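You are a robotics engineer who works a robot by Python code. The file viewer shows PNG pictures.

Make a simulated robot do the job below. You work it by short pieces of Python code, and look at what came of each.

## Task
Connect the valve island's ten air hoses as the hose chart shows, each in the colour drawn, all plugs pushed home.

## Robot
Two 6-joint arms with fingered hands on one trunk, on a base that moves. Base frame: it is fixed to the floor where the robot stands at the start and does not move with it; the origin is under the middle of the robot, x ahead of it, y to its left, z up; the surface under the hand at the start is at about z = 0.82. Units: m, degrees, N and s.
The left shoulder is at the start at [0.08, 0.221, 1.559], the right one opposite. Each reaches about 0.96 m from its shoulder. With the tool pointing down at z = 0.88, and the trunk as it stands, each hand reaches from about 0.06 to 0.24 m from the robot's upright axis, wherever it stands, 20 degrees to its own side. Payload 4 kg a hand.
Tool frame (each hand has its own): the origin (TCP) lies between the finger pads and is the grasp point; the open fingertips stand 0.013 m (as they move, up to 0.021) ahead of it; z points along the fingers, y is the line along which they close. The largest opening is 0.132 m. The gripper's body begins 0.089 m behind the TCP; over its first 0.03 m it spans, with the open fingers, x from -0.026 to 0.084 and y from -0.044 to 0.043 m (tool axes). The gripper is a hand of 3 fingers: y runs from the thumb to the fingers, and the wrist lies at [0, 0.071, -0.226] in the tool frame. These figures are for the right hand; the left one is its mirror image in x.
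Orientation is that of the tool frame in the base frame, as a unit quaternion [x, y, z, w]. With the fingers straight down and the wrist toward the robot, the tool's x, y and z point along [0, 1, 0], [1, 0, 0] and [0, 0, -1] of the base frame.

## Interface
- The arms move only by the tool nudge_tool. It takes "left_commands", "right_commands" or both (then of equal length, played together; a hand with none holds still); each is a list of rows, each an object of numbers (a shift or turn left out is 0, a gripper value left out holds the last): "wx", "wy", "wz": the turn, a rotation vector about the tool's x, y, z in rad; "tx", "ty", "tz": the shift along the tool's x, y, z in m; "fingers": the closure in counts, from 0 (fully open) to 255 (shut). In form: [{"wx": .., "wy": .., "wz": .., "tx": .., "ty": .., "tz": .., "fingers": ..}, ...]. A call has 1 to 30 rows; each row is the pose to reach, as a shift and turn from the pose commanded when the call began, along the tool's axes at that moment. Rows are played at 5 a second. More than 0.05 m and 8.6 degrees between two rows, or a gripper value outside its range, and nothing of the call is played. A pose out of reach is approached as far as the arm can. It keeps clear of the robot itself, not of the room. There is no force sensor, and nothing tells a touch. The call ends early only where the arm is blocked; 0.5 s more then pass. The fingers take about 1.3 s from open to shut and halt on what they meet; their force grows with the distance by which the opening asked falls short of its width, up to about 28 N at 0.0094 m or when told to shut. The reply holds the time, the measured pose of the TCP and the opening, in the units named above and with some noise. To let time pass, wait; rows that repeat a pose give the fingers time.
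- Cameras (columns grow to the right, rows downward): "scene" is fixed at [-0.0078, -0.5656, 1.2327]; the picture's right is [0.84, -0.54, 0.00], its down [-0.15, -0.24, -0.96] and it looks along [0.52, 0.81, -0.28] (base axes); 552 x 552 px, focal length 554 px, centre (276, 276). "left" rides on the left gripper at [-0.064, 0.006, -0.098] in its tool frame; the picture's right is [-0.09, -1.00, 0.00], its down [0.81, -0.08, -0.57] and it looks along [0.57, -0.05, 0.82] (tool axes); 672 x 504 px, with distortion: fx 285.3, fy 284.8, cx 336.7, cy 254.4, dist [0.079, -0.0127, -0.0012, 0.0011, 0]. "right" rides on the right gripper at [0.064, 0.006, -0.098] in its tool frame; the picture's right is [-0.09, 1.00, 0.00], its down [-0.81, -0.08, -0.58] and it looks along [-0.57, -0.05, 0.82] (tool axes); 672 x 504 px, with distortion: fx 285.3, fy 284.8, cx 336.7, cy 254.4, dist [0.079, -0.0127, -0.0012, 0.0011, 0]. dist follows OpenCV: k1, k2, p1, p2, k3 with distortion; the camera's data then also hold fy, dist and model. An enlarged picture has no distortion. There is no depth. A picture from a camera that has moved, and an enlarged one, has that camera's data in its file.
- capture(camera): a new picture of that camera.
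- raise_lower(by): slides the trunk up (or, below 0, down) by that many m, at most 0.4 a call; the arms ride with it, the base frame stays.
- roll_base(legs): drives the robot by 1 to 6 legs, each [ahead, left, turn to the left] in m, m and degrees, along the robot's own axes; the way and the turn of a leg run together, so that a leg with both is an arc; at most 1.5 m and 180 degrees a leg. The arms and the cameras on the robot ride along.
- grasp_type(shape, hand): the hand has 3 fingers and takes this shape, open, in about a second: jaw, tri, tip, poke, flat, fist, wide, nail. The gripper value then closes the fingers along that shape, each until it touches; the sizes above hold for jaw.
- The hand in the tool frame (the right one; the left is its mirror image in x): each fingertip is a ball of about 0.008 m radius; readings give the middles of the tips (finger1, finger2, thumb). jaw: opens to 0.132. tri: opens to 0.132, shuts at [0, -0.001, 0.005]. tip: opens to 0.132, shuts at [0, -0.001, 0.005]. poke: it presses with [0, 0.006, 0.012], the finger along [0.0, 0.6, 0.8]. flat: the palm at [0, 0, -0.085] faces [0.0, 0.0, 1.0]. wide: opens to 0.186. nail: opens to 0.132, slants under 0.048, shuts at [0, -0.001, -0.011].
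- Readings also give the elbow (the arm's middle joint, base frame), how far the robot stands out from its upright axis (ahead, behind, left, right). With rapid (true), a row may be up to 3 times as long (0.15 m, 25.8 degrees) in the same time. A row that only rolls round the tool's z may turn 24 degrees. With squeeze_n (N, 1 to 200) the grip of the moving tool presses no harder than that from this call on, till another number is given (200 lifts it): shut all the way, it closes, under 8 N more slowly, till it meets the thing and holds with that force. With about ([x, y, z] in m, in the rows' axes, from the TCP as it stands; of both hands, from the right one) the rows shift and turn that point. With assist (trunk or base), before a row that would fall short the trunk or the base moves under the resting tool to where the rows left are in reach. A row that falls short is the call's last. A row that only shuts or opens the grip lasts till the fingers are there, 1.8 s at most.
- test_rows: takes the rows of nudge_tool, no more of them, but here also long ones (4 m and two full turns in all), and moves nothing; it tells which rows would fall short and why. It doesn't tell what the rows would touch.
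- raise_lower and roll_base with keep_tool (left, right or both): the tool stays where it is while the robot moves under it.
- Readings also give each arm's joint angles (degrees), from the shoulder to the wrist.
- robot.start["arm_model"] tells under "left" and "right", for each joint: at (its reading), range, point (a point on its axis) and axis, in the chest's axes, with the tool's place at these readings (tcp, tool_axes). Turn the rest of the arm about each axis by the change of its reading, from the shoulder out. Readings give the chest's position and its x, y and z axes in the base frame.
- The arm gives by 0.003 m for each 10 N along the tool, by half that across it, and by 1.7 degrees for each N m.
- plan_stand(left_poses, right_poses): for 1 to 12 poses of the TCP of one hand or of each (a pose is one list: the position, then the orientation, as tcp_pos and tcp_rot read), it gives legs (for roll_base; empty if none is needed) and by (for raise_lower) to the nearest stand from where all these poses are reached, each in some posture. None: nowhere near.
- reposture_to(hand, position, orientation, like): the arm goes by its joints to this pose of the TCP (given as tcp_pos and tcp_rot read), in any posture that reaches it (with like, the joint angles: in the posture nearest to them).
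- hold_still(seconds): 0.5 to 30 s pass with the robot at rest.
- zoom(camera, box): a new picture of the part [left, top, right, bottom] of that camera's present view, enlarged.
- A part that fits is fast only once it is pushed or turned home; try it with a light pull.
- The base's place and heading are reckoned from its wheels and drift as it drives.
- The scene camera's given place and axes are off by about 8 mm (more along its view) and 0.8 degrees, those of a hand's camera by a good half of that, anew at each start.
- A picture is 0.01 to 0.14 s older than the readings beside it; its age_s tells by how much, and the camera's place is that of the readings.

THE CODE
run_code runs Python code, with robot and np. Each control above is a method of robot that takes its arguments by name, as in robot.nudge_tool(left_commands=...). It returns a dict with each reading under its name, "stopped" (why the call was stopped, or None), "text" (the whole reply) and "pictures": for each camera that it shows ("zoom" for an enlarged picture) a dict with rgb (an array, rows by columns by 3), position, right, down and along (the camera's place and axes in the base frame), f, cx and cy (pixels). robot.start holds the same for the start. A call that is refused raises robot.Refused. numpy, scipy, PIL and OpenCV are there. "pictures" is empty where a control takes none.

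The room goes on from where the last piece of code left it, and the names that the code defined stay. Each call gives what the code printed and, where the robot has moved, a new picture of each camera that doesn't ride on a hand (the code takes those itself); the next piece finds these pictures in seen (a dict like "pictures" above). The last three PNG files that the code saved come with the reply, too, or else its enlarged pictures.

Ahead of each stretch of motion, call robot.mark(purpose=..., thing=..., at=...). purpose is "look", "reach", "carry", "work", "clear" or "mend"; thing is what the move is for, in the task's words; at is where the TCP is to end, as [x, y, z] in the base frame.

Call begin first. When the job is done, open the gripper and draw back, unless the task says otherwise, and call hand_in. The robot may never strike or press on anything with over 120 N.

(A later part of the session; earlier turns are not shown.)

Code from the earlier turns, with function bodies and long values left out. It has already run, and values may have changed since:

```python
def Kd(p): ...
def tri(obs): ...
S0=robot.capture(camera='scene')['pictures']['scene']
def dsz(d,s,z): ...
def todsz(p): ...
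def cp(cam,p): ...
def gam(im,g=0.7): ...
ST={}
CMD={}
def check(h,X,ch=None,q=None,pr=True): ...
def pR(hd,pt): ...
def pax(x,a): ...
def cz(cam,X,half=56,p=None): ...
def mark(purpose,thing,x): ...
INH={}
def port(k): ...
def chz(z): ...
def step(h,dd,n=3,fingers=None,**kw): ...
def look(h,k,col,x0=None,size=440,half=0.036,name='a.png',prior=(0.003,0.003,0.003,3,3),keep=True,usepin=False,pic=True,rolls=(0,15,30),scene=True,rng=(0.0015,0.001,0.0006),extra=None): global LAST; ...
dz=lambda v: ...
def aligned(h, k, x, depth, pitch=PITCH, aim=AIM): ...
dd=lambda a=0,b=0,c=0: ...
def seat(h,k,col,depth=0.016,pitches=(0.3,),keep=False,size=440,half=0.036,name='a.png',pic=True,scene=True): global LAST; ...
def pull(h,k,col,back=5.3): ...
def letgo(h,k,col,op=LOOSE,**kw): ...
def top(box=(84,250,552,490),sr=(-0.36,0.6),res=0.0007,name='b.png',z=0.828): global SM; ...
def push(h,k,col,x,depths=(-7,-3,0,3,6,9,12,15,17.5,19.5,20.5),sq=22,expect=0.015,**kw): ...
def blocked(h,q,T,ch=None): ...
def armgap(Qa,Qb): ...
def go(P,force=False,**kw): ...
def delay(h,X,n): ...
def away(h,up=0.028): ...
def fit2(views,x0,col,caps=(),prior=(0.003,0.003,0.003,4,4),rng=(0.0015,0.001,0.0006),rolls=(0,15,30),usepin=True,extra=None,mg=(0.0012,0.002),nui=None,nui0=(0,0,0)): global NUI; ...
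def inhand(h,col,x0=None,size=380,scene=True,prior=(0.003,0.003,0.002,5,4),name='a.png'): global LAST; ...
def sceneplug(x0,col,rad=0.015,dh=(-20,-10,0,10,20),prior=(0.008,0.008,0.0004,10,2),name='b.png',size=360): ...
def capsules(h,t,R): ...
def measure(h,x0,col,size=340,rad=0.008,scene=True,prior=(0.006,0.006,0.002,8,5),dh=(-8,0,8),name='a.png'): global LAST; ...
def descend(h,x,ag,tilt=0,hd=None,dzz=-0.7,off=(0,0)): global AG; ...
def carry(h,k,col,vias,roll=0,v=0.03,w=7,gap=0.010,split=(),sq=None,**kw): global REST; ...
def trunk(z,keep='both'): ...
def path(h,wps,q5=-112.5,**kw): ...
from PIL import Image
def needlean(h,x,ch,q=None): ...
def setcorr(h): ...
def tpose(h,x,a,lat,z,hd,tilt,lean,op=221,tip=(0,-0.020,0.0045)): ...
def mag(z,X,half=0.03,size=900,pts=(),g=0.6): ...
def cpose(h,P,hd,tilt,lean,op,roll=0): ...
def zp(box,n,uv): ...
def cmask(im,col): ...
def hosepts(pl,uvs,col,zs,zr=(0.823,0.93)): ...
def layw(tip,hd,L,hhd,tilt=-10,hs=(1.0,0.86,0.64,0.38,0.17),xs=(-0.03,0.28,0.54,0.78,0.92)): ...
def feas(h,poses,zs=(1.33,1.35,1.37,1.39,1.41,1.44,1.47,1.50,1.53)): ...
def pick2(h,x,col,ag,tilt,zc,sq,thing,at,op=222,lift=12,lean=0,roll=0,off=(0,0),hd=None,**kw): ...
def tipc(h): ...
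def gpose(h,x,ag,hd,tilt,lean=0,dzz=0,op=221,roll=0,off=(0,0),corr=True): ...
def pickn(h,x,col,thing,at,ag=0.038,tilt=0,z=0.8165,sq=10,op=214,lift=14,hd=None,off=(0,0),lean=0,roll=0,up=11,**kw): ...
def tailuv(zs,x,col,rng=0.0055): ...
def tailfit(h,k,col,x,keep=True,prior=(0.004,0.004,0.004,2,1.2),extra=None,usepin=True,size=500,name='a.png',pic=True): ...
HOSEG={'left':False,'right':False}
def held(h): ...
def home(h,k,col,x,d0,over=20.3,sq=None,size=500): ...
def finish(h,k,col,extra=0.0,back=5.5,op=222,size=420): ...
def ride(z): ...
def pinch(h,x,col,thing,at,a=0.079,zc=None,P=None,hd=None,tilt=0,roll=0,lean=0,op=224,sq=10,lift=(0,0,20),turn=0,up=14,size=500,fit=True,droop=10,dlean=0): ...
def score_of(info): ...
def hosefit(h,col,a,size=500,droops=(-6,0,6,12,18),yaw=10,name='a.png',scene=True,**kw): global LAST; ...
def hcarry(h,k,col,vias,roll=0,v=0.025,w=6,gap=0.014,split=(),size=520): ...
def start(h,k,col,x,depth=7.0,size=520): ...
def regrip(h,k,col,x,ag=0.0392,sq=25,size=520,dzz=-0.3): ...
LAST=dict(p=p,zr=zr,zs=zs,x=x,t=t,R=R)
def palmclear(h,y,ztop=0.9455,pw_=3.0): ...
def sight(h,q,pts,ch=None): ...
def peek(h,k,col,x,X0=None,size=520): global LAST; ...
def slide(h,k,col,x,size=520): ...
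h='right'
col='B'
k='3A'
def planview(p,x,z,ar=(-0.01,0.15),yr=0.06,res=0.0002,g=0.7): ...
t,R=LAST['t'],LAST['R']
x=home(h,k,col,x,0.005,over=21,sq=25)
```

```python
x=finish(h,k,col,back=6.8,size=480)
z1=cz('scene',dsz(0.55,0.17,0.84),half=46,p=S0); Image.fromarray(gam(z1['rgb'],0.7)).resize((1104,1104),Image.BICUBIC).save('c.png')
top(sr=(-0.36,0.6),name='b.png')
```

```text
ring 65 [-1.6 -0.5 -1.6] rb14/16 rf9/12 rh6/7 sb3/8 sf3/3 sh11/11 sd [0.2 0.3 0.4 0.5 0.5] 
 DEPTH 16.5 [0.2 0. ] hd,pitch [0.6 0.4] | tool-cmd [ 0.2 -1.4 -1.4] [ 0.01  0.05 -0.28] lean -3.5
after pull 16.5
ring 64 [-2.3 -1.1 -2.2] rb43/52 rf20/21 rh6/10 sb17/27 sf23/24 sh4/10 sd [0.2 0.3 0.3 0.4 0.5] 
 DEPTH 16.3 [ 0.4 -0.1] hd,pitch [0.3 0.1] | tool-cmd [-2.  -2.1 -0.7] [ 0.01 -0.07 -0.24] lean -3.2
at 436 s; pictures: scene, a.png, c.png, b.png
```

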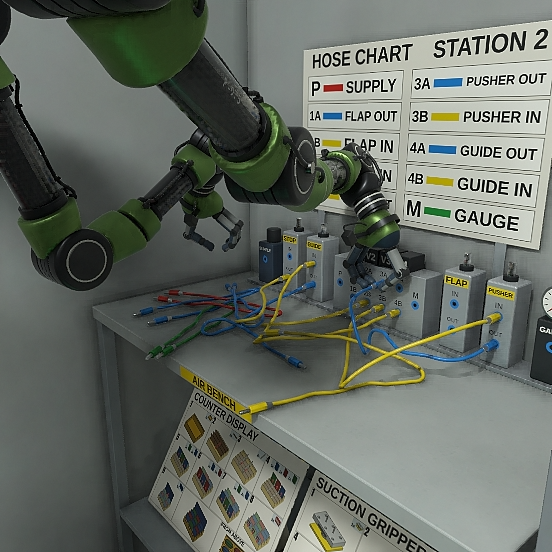

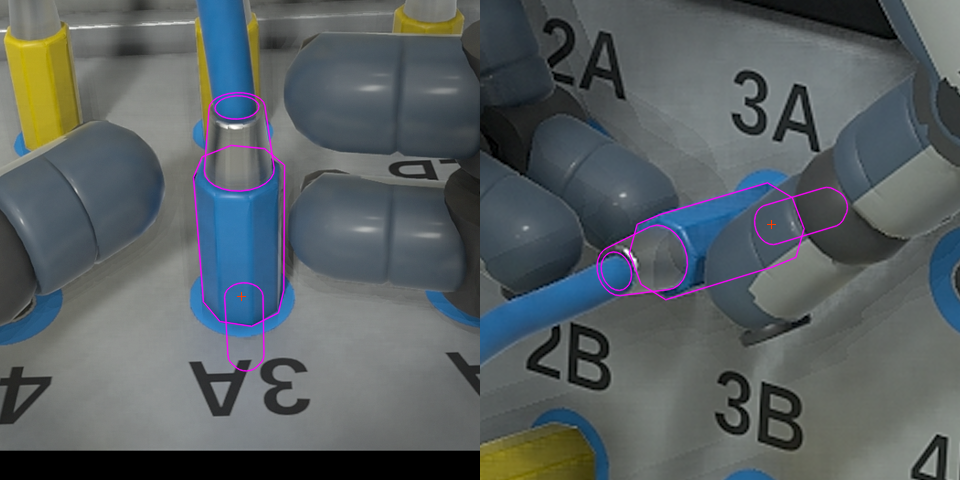

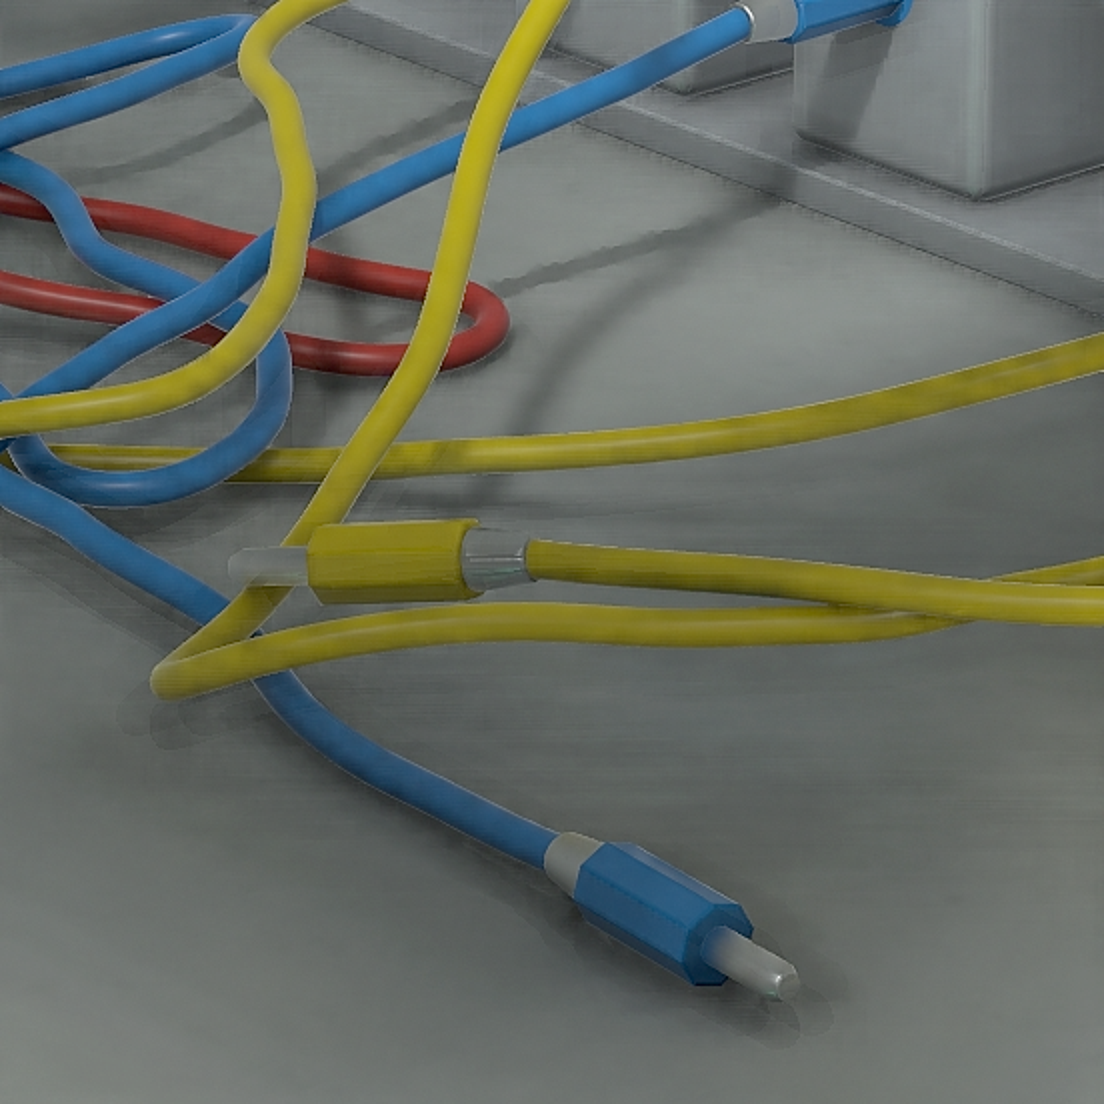

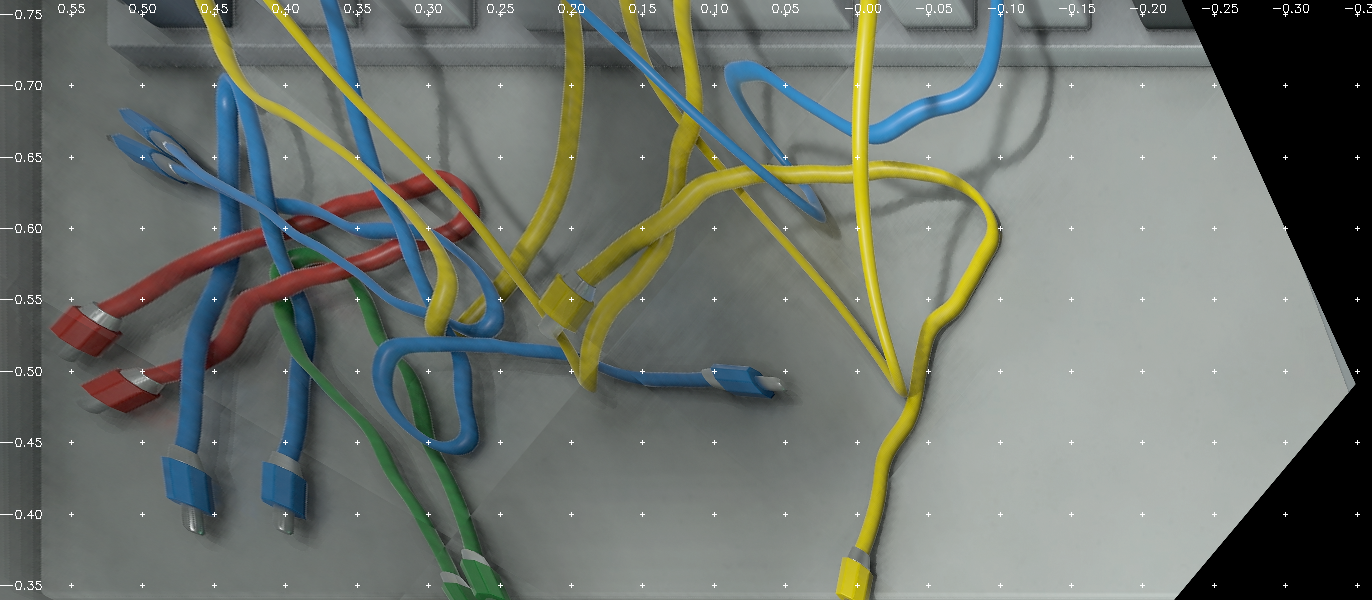

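```python
xY=sceneplug([0.512,0.198,0.840,140,3],'Y',prior=(0.01,0.01,0.006,12,5),name='a.png',size=500,rad=0.02)
g1=pax(xY,0.04); g2=pax(xY,0.079); print(g1,g2)
feas('left',[np.r_[g2[:2],0.875,140,0,0,208,0],np.r_[g2[:2],0.826,140,0,0,208,0],np.r_[g1[:2],0.826,140,0,0,208,0],gpose('left',np.r_[port('1B')+[-0.014,0,0],0,0],0.078,-10,6,roll=25),gpose('left',np.r_[port('1B')+[0.021,0,0],0,0],0.039,0,4,roll=25)])
pts=[port('1B'),port('1B')-[0.07,0,0],g2,xY]
for zt in (1.47,1.38):
  ch=chz(zt)
  for w in ([0.66,-0.03,zt-0.42,-10,0,0],[0.66,-0.1,zt-0.36,-10,0,0],[0.66,-0.15,zt-0.25,0,0,0],[0.66,-0.2,zt-0.1,15,0,0]):
    y=np.r_[w,208,0]; X=path('right',[y],start=CMD['right']+dz(28+(zt-1.359)*1000),ch=ch); b,Q=check('right',X,ch,pr=False); print(zt,w,X[-1,7].round(0),b,np.array(sight('right',Q[-1],pts,ch)))
```

```text
[  0.5023   0.1964   0.8408 161.1873   5.9138  41.4639] sp21/52 sb58/87 sd [4.3 5.5 2.9 2.2 0.9]
[0.5399 0.1836 0.8367] [0.5766 0.1711 0.8327]
1.33    --     |    --     |    --     |  61/ -108 |    --    
1.35    --     |    --     |    --     |  57/ -107 |    --    
1.37    --     |  72/ -115 |    --     |  53/ -105 |    --    
1.39    --     |  69/ -112 |  79/ -115 |  48/ -103 |    --    
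1.41    --     |  65/ -109 |  76/ -112 |  42/ -101 |    --    
1.44  69/ -112 |  59/ -105 |  70/ -108 |  29/  -97 |    --    
1.47  63/ -107 |  51/  -99 |  63/ -103 |    --     |    --    
1.5  56/ -103 |  41/  -93 |  56/  -98 |    --     |    --    
1.53  48/  -97 |  22/  -84 |  46/  -93 |    --     |    --    
1.47 [0.66, -0.03, 1.05, -10, 0, 0] 18.0 [] [0.091 0.081 0.092 0.085]
1.47 [0.66, -0.1, 1.1099999999999999, -10, 0, 0] 23.0 [] [0.071 0.063 0.076 0.073]
1.47 [0.66, -0.15, 1.22, 0, 0, 0] 26.0 [] [0.073 0.072 0.097 0.103]
1.47 [0.66, -0.2, 1.3699999999999999, 15, 0, 0] 31.0 [] [0.129 0.139 0.174 0.19 ]
1.38 [0.66, -0.03, 0.96, -10, 0, 0] 18.0 [] [0.047 0.025 0.017 0.002]
1.38 [0.66, -0.1, 1.02, -10, 0, 0] 23.0 [] [ 0.026  0.004 -0.002 -0.01 ]
1.38 [0.66, -0.15, 1.13, 0, 0, 0] 26.0 [] [ 0.005 -0.006  0.013  0.024]
1.38 [0.66, -0.2, 1.2799999999999998, 15, 0, 0] 31.0 [] [0.044 0.055 0.095 0.117]
at 436 s; pictures: a.png
```

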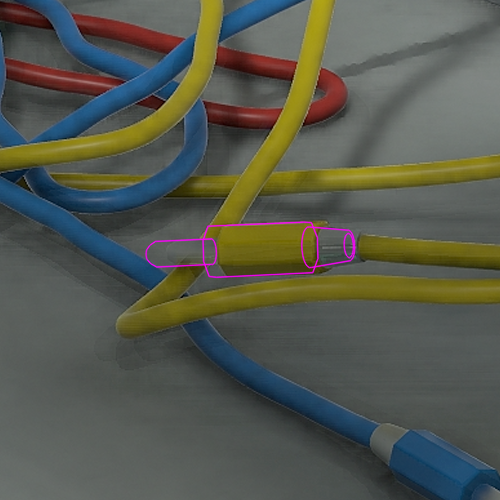

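```python
def fp(h,k,roll=0,tilt=4,a=0.039,dp=0.021,hd=0): return gpose(h,np.r_[port(k)+[dp,0,0],0,0],a,hd,tilt,roll=roll)
feas('left',[fp('left','1B',-25,6,0.078,-0.014,-10),fp('left','1B',-25),fp('left','P',0),fp('left','2A',-25),fp('left','1A',-25),fp('left','SUP'),fp('left','STOP_IN')])
feas('right',[fp('right','M',0),fp('right','4A',25),fp('right','FLAP_OUT'),fp('right','FLAP_IN'),fp('right','GAUGE')])
```

```text
1.33  82/ -104 |  59/  -99 |  55/ -105 |  62/ -105 |  65/ -105 |  64/  -93 |  67/ -101
1.35  80/ -101 |  56/  -96 |  52/ -102 |  60/ -102 |  63/ -103 |  61/  -91 |  65/  -99
1.37  77/  -98 |  52/  -92 |  48/ -100 |  57/  -99 |  60/ -100 |  58/  -88 |  63/  -97
1.39  74/  -95 |  48/  -89 |  44/  -97 |  54/  -96 |  57/  -97 |  54/  -85 |  60/  -94
1.41  71/  -91 |  44/  -85 |  39/  -93 |  50/  -93 |  54/  -94 |  50/  -83 |  56/  -92
1.44  66/  -87 |  34/  -78 |  27/  -87 |  44/  -87 |  48/  -88 |  43/  -78 |  50/  -88
1.47  60/  -81 |    --     |    --     |  34/  -81 |  40/  -82 |  32/  -72 |  43/  -83
1.5  52/  -75 |    --     |    --     |    --     |  28/  -74 |    --     |  32/  -77
1.53  42/  -69 |    --     |    --     |    --     |    --     |    --     |    --    
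1.33  51/ -105 |  62/ -105 |  56/ -100 |  62/ -106 |  64/  -95
1.35  47/ -102 |  60/ -102 |  52/  -98 |  60/ -104 |  62/  -92
1.37  43/  -99 |  57/  -99 |  48/  -95 |  57/ -101 |  58/  -90
1.39  38/  -96 |  54/  -96 |  44/  -92 |  54/  -99 |  55/  -87
1.41  31/  -92 |  50/  -93 |  38/  -88 |  50/  -96 |  51/  -85
1.44    --     |  44/  -87 |  23/  -81 |  43/  -92 |  44/  -80
1.47    --     |  34/  -80 |    --     |  33/  -86 |  33/  -74
1.5    --     |    --     |    --     |    --     |    --    
1.53    --     |    --     |    --     |    --     |    --
at 436 s; pictures: none, as the robot has not moved
```

```python
h='right'; a1=away(h,0.028); a1[0]-=0.006; a1[1]+=0.001
mark('clear','blue hose plug',a1); go({h:path(h,[CMD[h]+0.4*(a1-CMD[h]),a1],v=0.014,auto=False)})
ride(1.425)
yl=np.r_[0.553,0.163,0.885,148,0,0,208,0]; mark('reach','yellow hose plug',yl)
XL=path('left',[[0.56,0.27,0.97,95,0,0,208,0],yl]); XR=path('right',[[0.66,-0.05,1.02,-10,0,0,208,0]])
go({'left':XL,'right':XR}); print(CMD)
h='left'; col='Y'; k='1B'
p=robot.capture(camera=h)['pictures'][h]; Image.fromarray(gam(p['rgb'],0.8)).save('b.png')
zs=cz('scene',dsz(0.55,0.16,0.84),half=46,p=S0); Image.fromarray(gam(zs['rgb'],0.7)).resize((1104,1104),Image.BICUBIC).save('c.png')
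```

```text
right 4 rows; unreachable [] margin 7@3 clear 0.027@0 q end [ -26.   49.   49.  -40. -108.  -76.] max dq 7.0
trunk 1.4253 [array([-1.7,  0.5,  1.1]), array([-2.8, -1.8, -0.1])]
left 19 rows; unreachable [] margin 2@12 clear 0.129@0 q end [ -12.   11.   93.   36. -104.   75.] max dq 10.0
right 6 rows; unreachable [] margin 2@5 clear 0.053@0 q end [ -16.   27.   92.  -45. -113.  -77.] max dq 12.0
{'left': array([  0.553,   0.163,   0.885, 148.   ,   0.   ,   0.   , 208.   ,  13.616]), 'right': array([  0.66  ,  -0.05  ,   1.02  , -10.    ,  -0.    ,   0.    , 208.    ,  19.5461])}
at 443 s; pictures: scene, b.png, c.png
```

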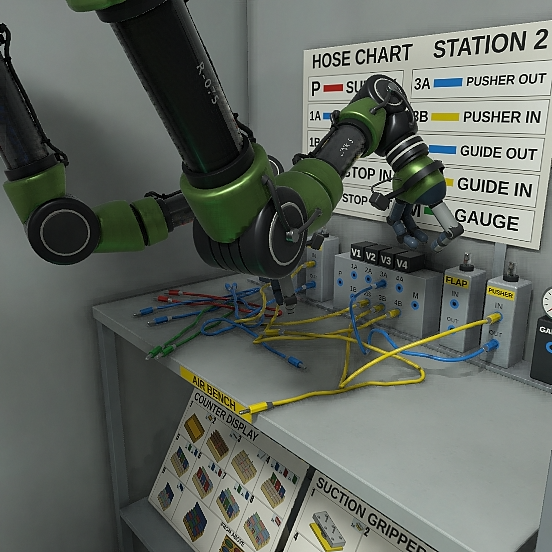

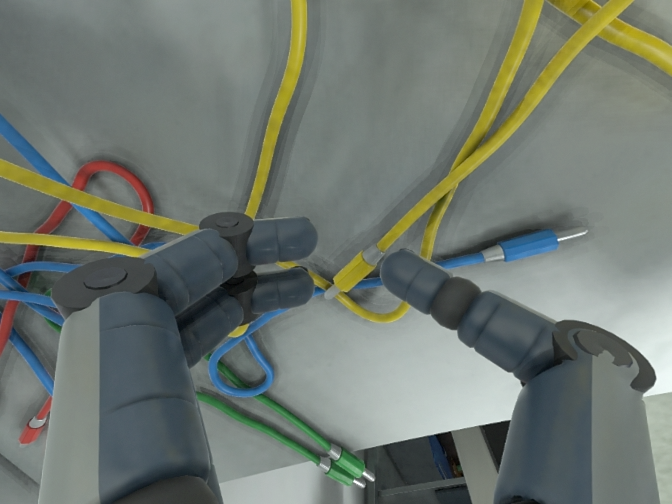

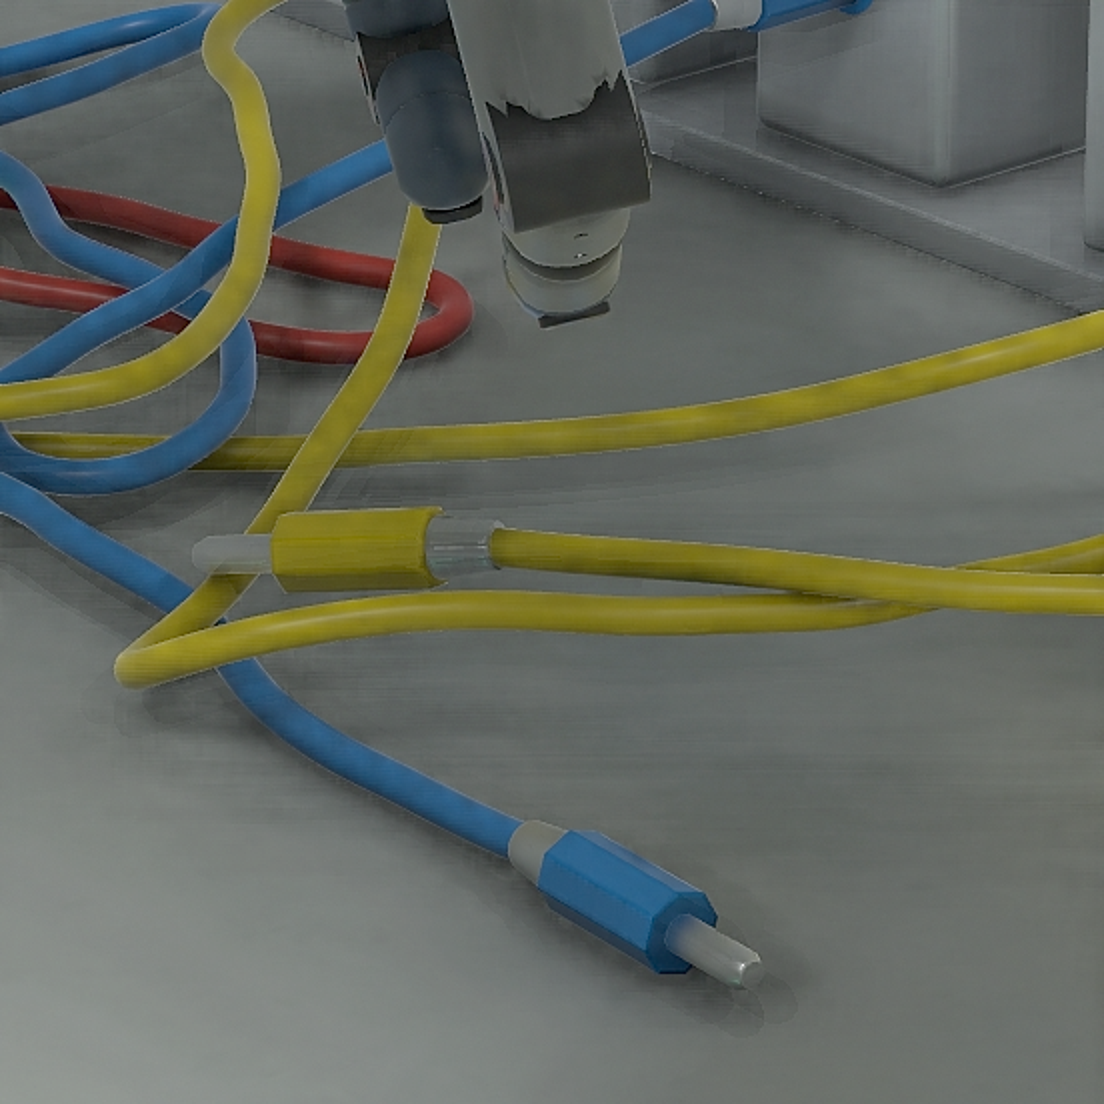

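```python
pl=cp(h,p)
A,e1=tri([(pl,(326,297)),(zs,(193/2,555/2))]); B,e2=tri([(pl,(381,248)),(zs,(497/2,545/2))])
a_,b_=todsz(A),todsz(B); print(a_,b_,e1,e2,np.linalg.norm(A-B))
v=a_-b_; x0=np.r_[a_,np.degrees(np.arctan2(v[1],v[0])),np.degrees(np.arcsin(v[2]/np.linalg.norm(v)))]; print(x0)
x=measure(h,x0,'Y',size=520,rad=0.004,prior=(0.004,0.004,0.004,6,6)); setcorr(h)
pl=cp(h,LAST['p']); Image.fromarray(np.hstack([planview(pl,x,0.830),planview(pl,x,0.842)])).save('b.png')
def rel(x,P):
    u=np.array([np.cos(np.radians(x[3])),np.sin(np.radians(x[3])),0]); n=np.array([-u[1],u[0],0]); return np.array([(x[:3]-P)@u*1000,(P-x[:3])@n*1000,P[2]*1000]).round(1)
o=hosepts(pl,[(395,233),(410,217),(430,198),(480,155),(428,245),(437,215),(470,143),(400,312),(375,317),(345,298),(320,281),(290,265)],'Y',zs)
for q in o: print([rel(x,P).tolist() for P in q])
```

```text
[0.511  0.2002 0.8378] [0.5326 0.1534 0.8485] [np.float64(0.00014735312643206094), np.float64(0.00014735312643189623)] [np.float64(4.785486281510411e-05), np.float64(4.785486281511741e-05)] 0.0525903282049205
[  0.511    0.2002   0.8378 114.7677 -11.7055]
lp26/28 lb72/73 lf5/16 lh8/8 sp24/34 sb65/80 sf7/17 sh7/8 sd [0.5 0.6 0.3 0.2 0.2] shift [-0.4  0.1 -1.1] 
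 plug [  0.5111   0.1992   0.8381 115.1961 -11.6409  40.695 ] centre z 0.8439
corr [ 1.7 -0.7 -0.5] meas-vis [ 0.6 -0.1 -0.1]
(np.int64(395), np.int64(232)) [([0.5353, 0.1435, 0.84], 'dia 6.7'), ([0.5384, 0.1431, 0.849], 'dia 6.3'), ([0.5445, 0.1424, 0.867], 'dia 5.5')]
(np.int64(410), np.int64(217)) [([0.5405, 0.1331, 0.8415], 'dia 6.0'), ([0.5432, 0.1333, 0.85], 'dia 5.7'), ([0.5492, 0.1338, 0.8695], 'dia 4.9')]
(np.int64(435), np.int64(197)) [([0.5463, 0.1183, 0.845], 'dia 8.1'), ([0.5483, 0.1192, 0.852], 'dia 7.7'), ([0.5543, 0.1218, 0.8735], 'dia 6.5')]
(np.int64(475), np.int64(154)) [([0.5593, 0.0977, 0.852], 'dia 10.0'), ([0.5651, 0.1053, 0.88], 'dia 8.1')]
(np.int64(427), np.int64(245)) [([0.524, 0.1305, 0.8475], 'dia 6.1'), ([0.5275, 0.1308, 0.8555], 'dia 5.8'), ([0.5349, 0.1316, 0.8725], 'dia 5.1')]
(np.int64(437), np.int64(214)) [([0.5379, 0.1204, 0.8465], 'dia 5.6'), ([0.5404, 0.1212, 0.854], 'dia 5.3'), ([0.5472, 0.1234, 0.874], 'dia 4.6')]
(np.int64(472), np.int64(148)) [([0.5622, 0.0979, 0.851], 'dia 8.1'), ([0.5674, 0.1056, 0.8795], 'dia 6.5')]
(np.int64(399), np.int64(312)) [([0.4866, 0.1604, 0.843], 'dia 5.6'), ([0.4969, 0.158, 0.8585], 'dia 5.0'), ([0.5052, 0.1561, 0.871], 'dia 4.6'), ([0.5109, 0.1548, 0.8795], 'dia 4.3'), ([0.5119, 0.1546, 0.881], 'dia 4.2')]
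(np.int64(375), np.int64(317)) [([0.4837, 0.1774, 0.8355], 'dia 5.5'), ([0.5036, 0.1698, 0.866], 'dia 4.4'), ([0.5242, 0.1619, 0.8975], 'dia 3.4')]
(np.int64(344), np.int64(298)) [([0.5009, 0.1928, 0.828], 'dia 6.4'), ([0.517, 0.1825, 0.859], 'dia 5.3'), ([0.5322, 0.1729, 0.888], 'dia 4.2')]
(np.int64(319), np.int64(281)) [([0.5202, 0.202, 0.83], 'dia 6.0'), ([0.5251, 0.1973, 0.842], 'dia 5.5'), ([0.527, 0.1955, 0.8465], 'dia 5.4'), ([0.5278, 0.1947, 0.8485], 'dia 5.3'), ([0.529, 0.1936, 0.8515], 'dia 5.2'), ([0.5352, 0.1877, 0.8665], 'dia 4.6'), ([0.5363, 0.1867, 0.869], 'dia 4.6'), ([0.5392, 0.184, 0.876], 'dia 4.3')]
(np.int64(289), np.int64(264)) [([0.54, 0.2134, 0.8325], 'dia 4.5'), ([0.5414, 0.211, 0.8375], 'dia 4.4'), ([0.5419, 0.2103, 0.839], 'dia 4.4'), ([0.5426, 0.2092, 0.8415], 'dia 4.3'), ([0.5443, 0.2066, 0.847], 'dia 4.1'), ([0.5467, 0.2029, 0.855], 'dia 3.9'), ([0.5473, 0.202, 0.857], 'dia 3.9'), ([0.5477, 0.2013, 0.8585], 'dia 3.8'), ([0.5483, 0.2003, 0.8605], 'dia 3.8'), ([0.5491, 0.1992, 0.863], 'dia 3.7')]
[[60.7, 1.9, 840.0], [62.3, -0.8, 849.0], [65.6, -6.0, 867.0]]
[[72.3, 1.6, 841.5], [73.3, -0.9, 850.0], [75.4, -6.6, 869.5]]
[[88.1, 2.6, 845.0], [88.2, 0.5, 852.0], [88.4, -6.1, 873.5]]
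[[112.3, -0.4, 852.0], [107.9, -8.8, 880.0]]
[[67.6, 17.6, 847.5], [68.8, 14.3, 855.5], [71.3, 7.3, 872.5]]
[[82.7, 9.3, 846.5], [83.1, 6.7, 854.0], [84.0, -0.4, 874.0]]
[[113.3, -3.1, 851.0], [108.7, -11.1, 879.5]]
[[24.6, 38.7, 843.0], [31.2, 30.4, 858.5], [36.4, 23.6, 871.0], [40.0, 19.1, 879.5], [40.7, 18.3, 881.0]]
[[8.0, 34.0, 835.5], [23.4, 19.3, 866.0], [39.3, 4.1, 897.5]]
[[1.4, 12.0, 828.0], [17.6, 1.7, 859.0], [32.7, -7.9, 888.0]]
[[1.3, -9.4, 830.0], [7.7, -11.9, 842.0], [10.1, -12.8, 846.5], [11.1, -13.2, 848.5], [12.7, -13.8, 851.5], [20.6, -16.9, 866.5], [21.9, -17.5, 869.0], [25.6, -18.9, 876.0]]
[[-0.6, -32.1, 832.5], [2.2, -32.5, 837.5], [3.0, -32.6, 839.0], [4.4, -32.8, 841.5], [7.4, -33.2, 847.0], [11.8, -33.7, 855.0], [12.9, -33.9, 857.0], [13.7, -34.0, 858.5], [14.8, -34.1, 860.5], [16.2, -34.3, 863.0]]
at 443 s; pictures: a.png, b.png
```

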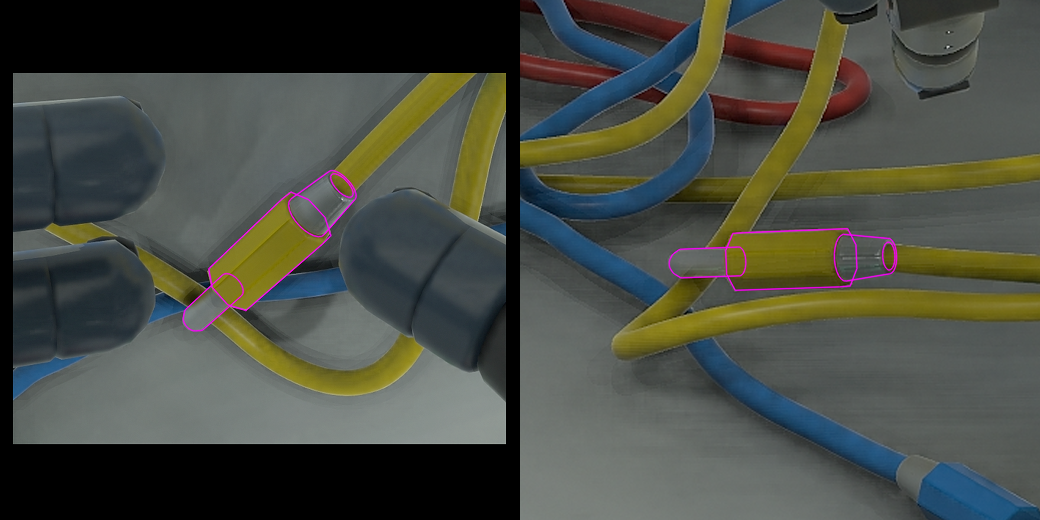

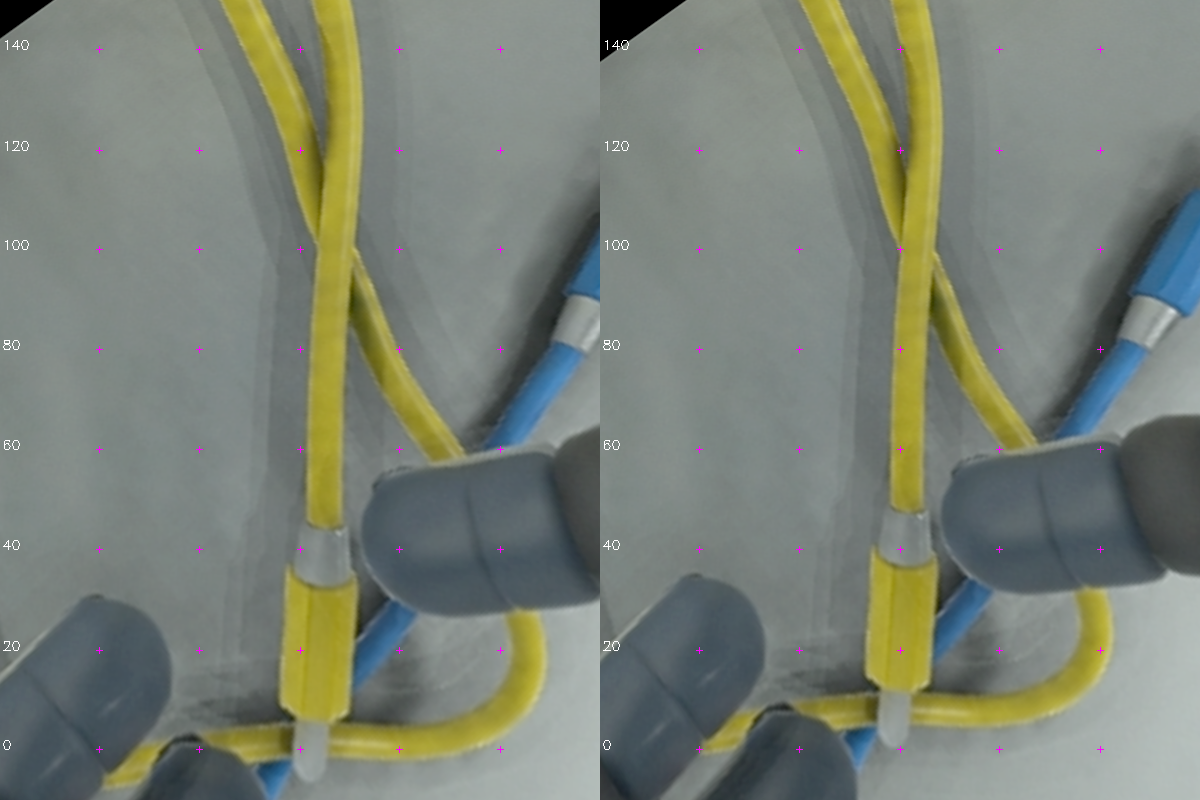

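```python
for rl in (0,-5,5):
    G=gpose(h,x,0.0398,x[3]-1.2,x[4]+4,0,-0.5,op=220,roll=rl); U=G+dz(18); U[6]=212; print(G.round(4)); check(h,np.array([U,G]))
```

```text
[  0.5312   0.1622   0.8332 113.9961  -7.6409   0.     220.       0.    ]
left 2 rows; unreachable [0, 1] margin 0@0 clear 0.094@1 q end [ -11.   19.   73.   32. -115.   42.] max dq 3.0
[  0.5321   0.1626   0.8334 113.9961  -7.6409  -5.     220.       0.    ]
left 2 rows; unreachable [0, 1] margin 0@0 clear 0.094@1 q end [ -13.   16.   78.   29. -115.   42.] max dq 3.0
[  0.5302   0.1618   0.8332 113.9961  -7.6409   5.     220.       0.    ]
left 2 rows; unreachable [0, 1] margin 0@0 clear 0.093@1 q end [ -10.   22.   68.   34. -115.   41.] max dq 4.0
at 443 s; pictures: none, as the robot has not moved
```

```python
Gs=[gpose(h,x,0.0398,x[3]-1.2,x[4]+tl,l,-0.5,op=220,roll=rl) for tl,l,rl in ((4,0,0),(4,3,0),(1,0,0),(4,0,-5))]
feas(h,Gs+[fp('left','1B',-25)],zs=(1.43,1.44,1.45,1.46,1.47))
```

```text
1.43    --     |    --     |    --     |    --     |  35/  -79
1.44    --     |    --     |    --     |  75/ -115 |  30/  -76
1.45    --     |  72/ -114 |  70/ -115 |  73/ -113 |  25/  -72
1.46  66/ -114 |  70/ -113 |  68/ -113 |  71/ -112 |    --    
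1.47  64/ -112 |  68/ -111 |  65/ -112 |  69/ -110 |    --
at 443 s; pictures: none, as the robot has not moved
```

```python
ride(1.45)
G=gpose(h,x,0.0398,x[3]-1.2,x[4]+4,0,-0.3,op=219,roll=-5); U=G+dz(22); U[6]=210; U[7]=6
X=path(h,[U,G],v=0.016,w=6,auto=False); mark('reach','yellow hose plug',G); go({h:X})
p=robot.capture(camera=h)['pictures'][h]; x=inhand(h,col,x,size=520); print(ST[h+'_fingertips'])
```

```text
trunk 1.4492 [array([-0.3, -0.4,  2.3]), array([-1.4,  0. ,  1.2])]
left 10 rows; unreachable [] margin 2@9 clear 0.096@9 q end [ -13.   16.   74.   28. -113.   40.] max dq 6.0
lp20/20 lb64/74 lf22/22 lh10/10 sp4/8 sb10/11 sf5/5 sh7/8 sd [0.5 0.5 0.3 0.2 0.3] shift [ 0.9  0.5 -0.1]
in hand: tip [40.7 -2.  -8.2] dir [ 0.999 -0.013  0.043]
tips [[52.8, -17.8, 2.4], [29.8, -18.7, 3.5], [40.3, 16.8, 0.3]] roll 31.0
[[-0.0118, 0.0166, -0.0113], [0.0112, 0.0173, -0.0114], [0.0003, -0.0182, -0.0118]]
at 447 s; pictures: scene, a.png
```

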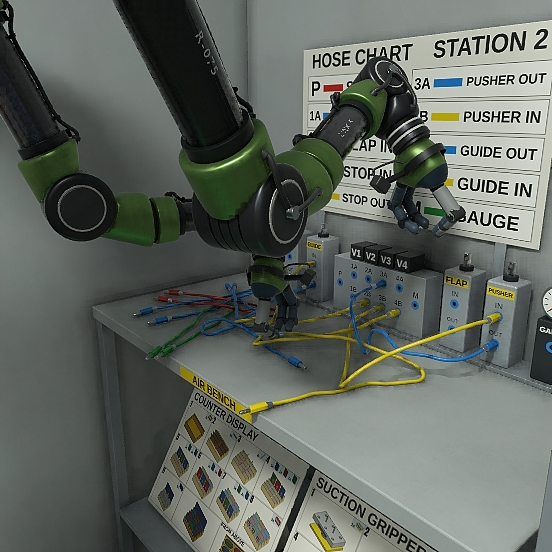

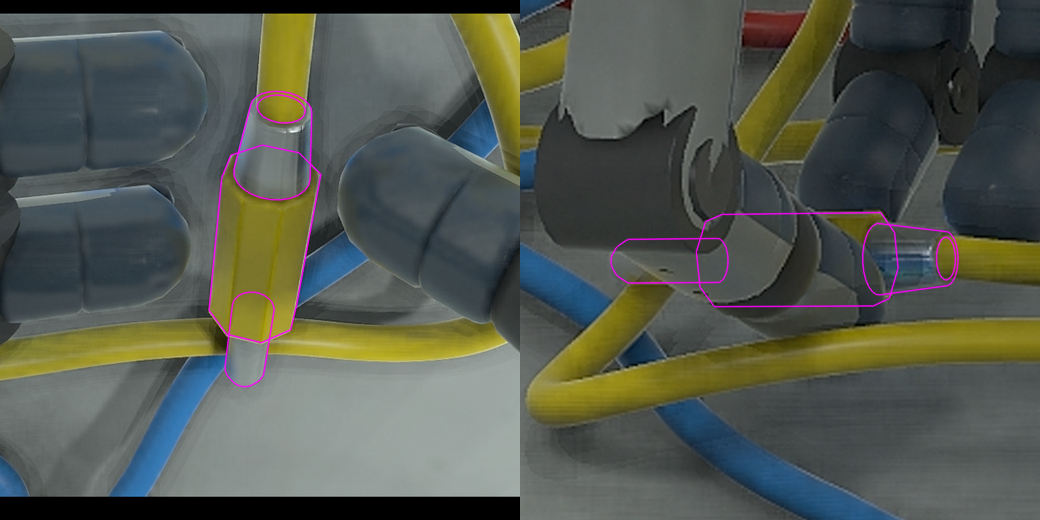

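```python
u=pR(x[3],x[4])[:,0]; u=todsz(u); G=CMD[h].copy(); G[:3]+=0.0006*u+[0,0,-0.0022]; G2=G.copy(); G2[6]=255
go({h:np.array([G,G2])},squeeze_n=15); HOSEG[h]=False; print(ST[h+'_fingertips'])
mark('carry','yellow hose plug to 1B',port(k)-[0.04,0,0.012]); c=CMD[h].copy(); E=c+dd(2,-3,16); E[7]=5; E[3]-=4
go({h:path(h,[E],v=0.011,w=5,auto=False)}); print(ST[h+'_fingertips']); assert held(h)
INH[h]=(np.array([0.040,-0.0015,-0.0105]),INH[h][1]); x=inhand(h,col,size=520)
```

```text
left 2 rows; unreachable [] margin 2@0 clear 0.093@0 q end [ -13.   16.   73.   28. -113.   40.] max dq 0.0
[[-0.0123, 0.0107, -0.0113], [0.0123, 0.0129, -0.0114], [0.0002, -0.0121, -0.0124]]
left 2 rows; unreachable [] margin 1@1 clear 0.100@0 q end [ -14.   14.   80.   25. -114.   37.] max dq 3.0
[[-0.0123, 0.0107, -0.0113], [0.0123, 0.012, -0.0108], [-0.0004, -0.0121, -0.0131]]
lp19/19 lb30/42 lf15/15 lh6/8 sp0/6 sb6/7 sf3/3 sh9/9 sd [0.5 0.6 0.4 0.3 0.5] shift [ 0.1  0.3 -0.4]
in hand: tip [39.8 -1.5 -9.5] dir [ 0.998 -0.028  0.049]
tips [[52.4, -10.7, 0.9], [27.9, -12.6, 1.9], [40.0, 11.8, -0.3]] roll 31.0
at 449 s; pictures: scene, a.png
```

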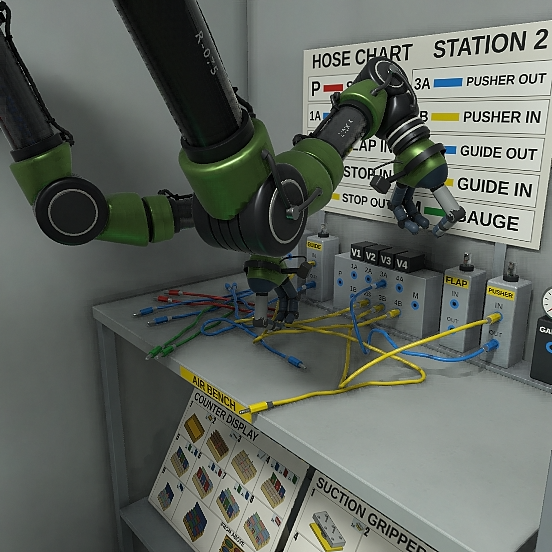

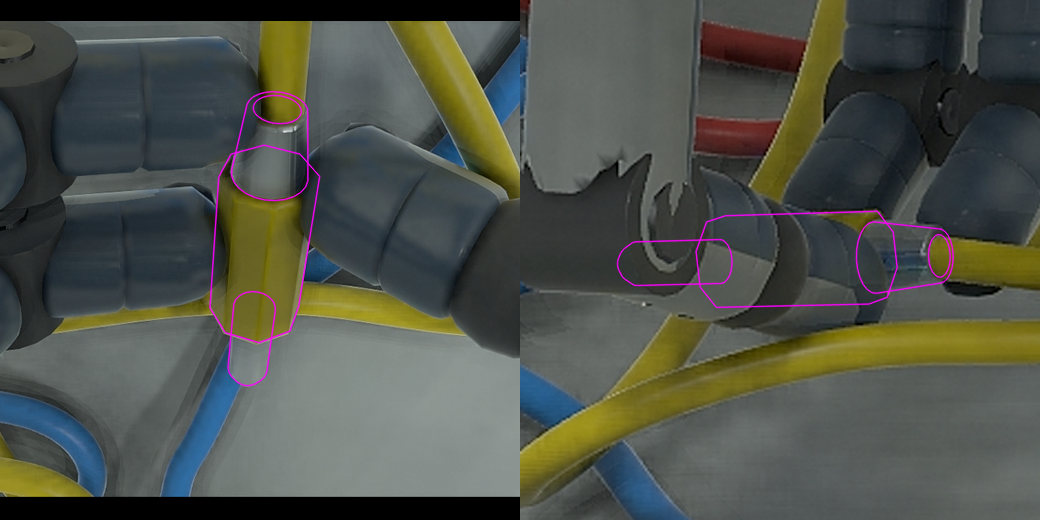

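```python
x=carry(h,k,col,[[0.545,0.16,0.875,85,-3,-6,255,0],[0.60,0.168,0.888,35,2,-16,255,0],[0.655,0.168,0.872,4,3,-24,255,0]],roll=25,v=0.025,w=7,split=(0.5,),sq=18,size=520)
print(CMD[h])
```

```text
left 20 rows; unreachable [] margin 2@0 clear 0.054@19 q end [-12.  37.  46. -16. -83. -76.] max dq 8.0
[[-0.0123, 0.0107, -0.0113], [0.0123, 0.012, -0.0108], [0.0004, -0.0111, -0.0133]]
[[-0.0123, 0.0107, -0.0113], [0.0123, 0.012, -0.0108], [0.0004, -0.0111, -0.0133]]
ring 90 [-0.5 -3.   0.2] lp20/20 lb28/40 lf13/14 lh4/7 sd [1.  0.2 0.6 0.4 0.6] 
 tip-port [-10.   -4.5  -1.6] hd,pitch,roll [ 0.9  0.  20.1] | vs model [ 0.3  0.3 -0.6  0.9 -0.4] | tool-cmd [-0.3 -4.8 -0.6] [-0.07 -0.    0.09] lean -3.3
[  0.6842   0.1654   0.8564  -0.2444   3.6294 -25.     255.       0.    ]
at 454 s; pictures: scene, a.png
```

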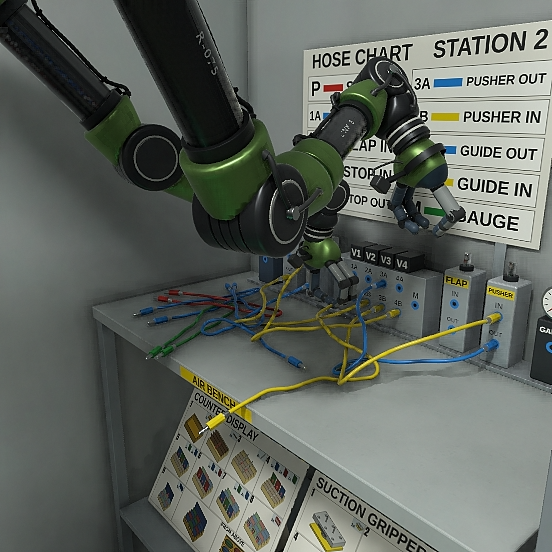

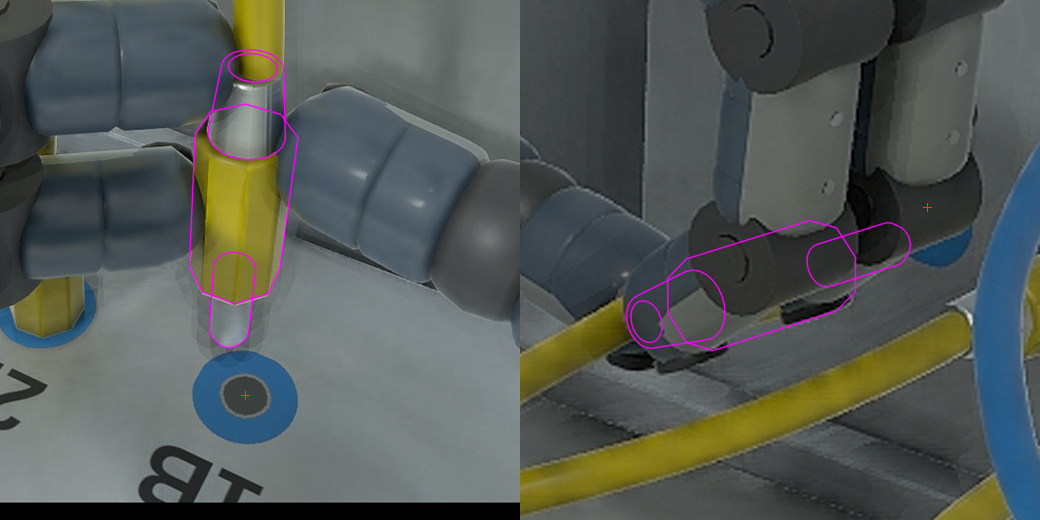

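```python
x[2]+=0.0003; x[0]-=0.0002
t,R=LAST['t'],LAST['R']; INH[h]=(R.T@(dsz(*x[:3])-t),R.T@pR(x[3],x[4])[:,0])
y=aligned(h,k,x,0,pitch=0.6,aim=np.zeros(3)); mark('work','yellow hose plug into 1B',y+dd(16))
go({h:np.array([y+dd(v) for v in (-8,-4,-1,2,4.5)])})
x=look(h,k,col,usepin=False,prior=(0.003,0.003,0.002,3,2),rolls=(22,7,37),size=520)
```

```text
left 5 rows; unreachable [] margin 31@4 clear 0.041@4 q end [-11.  40.  41. -16. -79. -77.] max dq 2.0
ring 69 [-1.3 -3.  -0.6] lb35/40 lf13/14 lh6/8 sd [1.2 0.5 0.8 0.8 0.9] 
 tip-port [ 4.1 -0.2 -0. ] hd,pitch,roll [-0.8  1.  18.1] | vs model [ 0.2 -0.6 -0.  -0.7  0.4] | tool-cmd [-1.  -4.3 -0.6] [-0.11  0.    0.14] lean -3.3
at 456 s; pictures: scene, a.png
```

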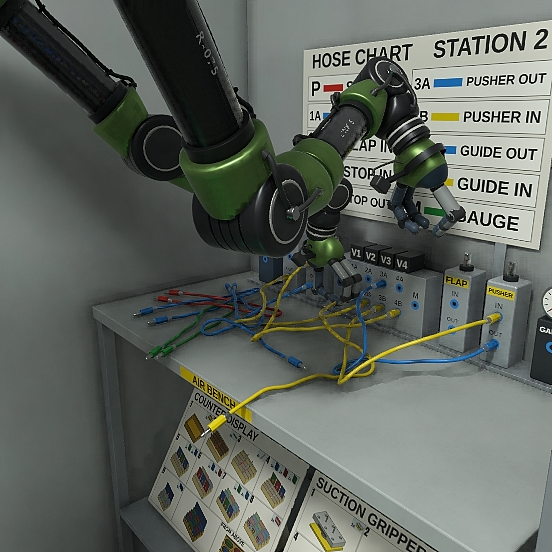

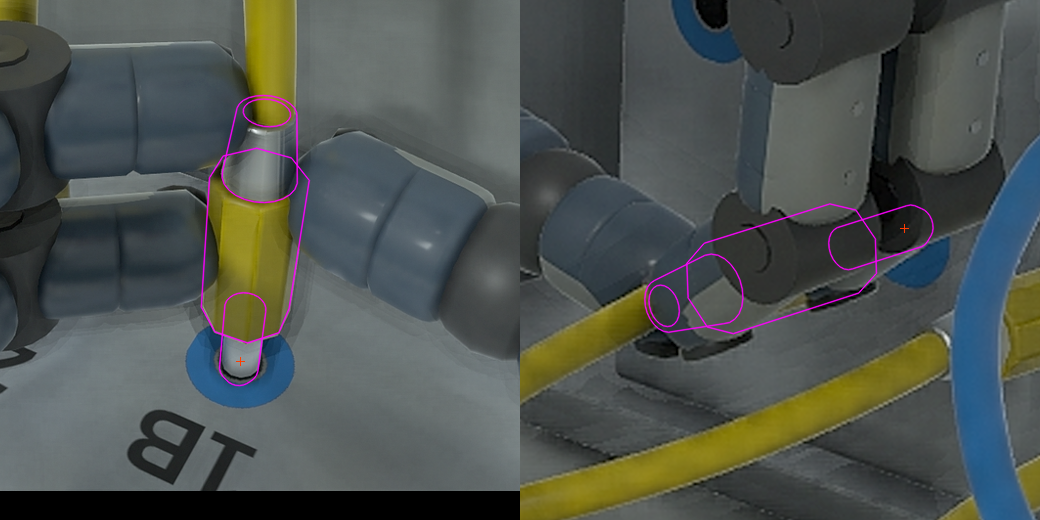

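```python
x=home(h,k,col,x,0.0042,over=21,sq=25)
```

```text
left 7 rows; unreachable [] margin 17@6 clear 0.022@6 q end [-11.  47.  27. -16. -74. -75.] max dq 3.0
[[-0.0123, 0.0107, -0.0113], [0.0123, 0.012, -0.0108], [0.0001, -0.0099, -0.0138]]
ring 54 [-1.8 -2.6 -1.1] lb29/39 lf11/13 lh7/9 sd [0.5 0.2 0.3 0.5 0.7] 
 DEPTH 15.6 [-0.2  0.2] hd,pitch [-0.2  1.3] | tool-cmd [-4.3 -4.7 -2.7] [-0.03 -0.24  0.15] lean -1.6
at 458 s; pictures: scene, a.png
```

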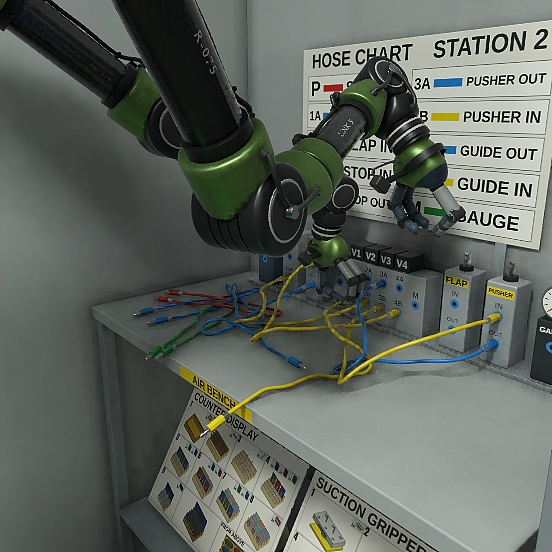

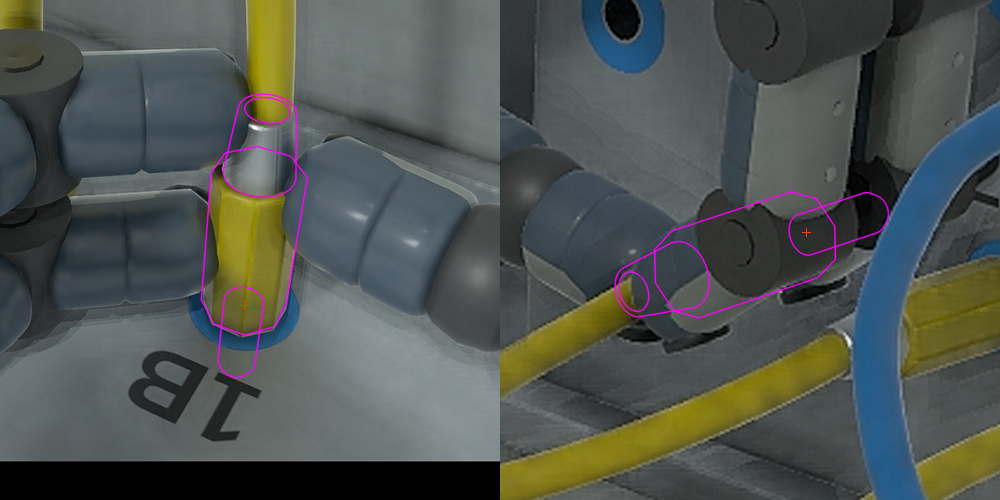

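```python
step(h,[0.8,0.3,1.6],2)
x=seat(h,k,col,0.016,pitches=(0.3,-1.5),size=500,keep=True)
```

```text
ring 54 [-1.2 -2.6 -0.4] lb30/38 lf11/13 lh7/9 sd [0.5 0.2 0.3 0.5 0.7] 
 DEPTH 15.9 [-0.3  0. ] hd,pitch [-0.3  0.6] | tool-cmd [-4.8 -5.1 -3.8] [ 0.11 -0.11  0.19] lean -1.6
at 458 s; pictures: scene, a.png
```

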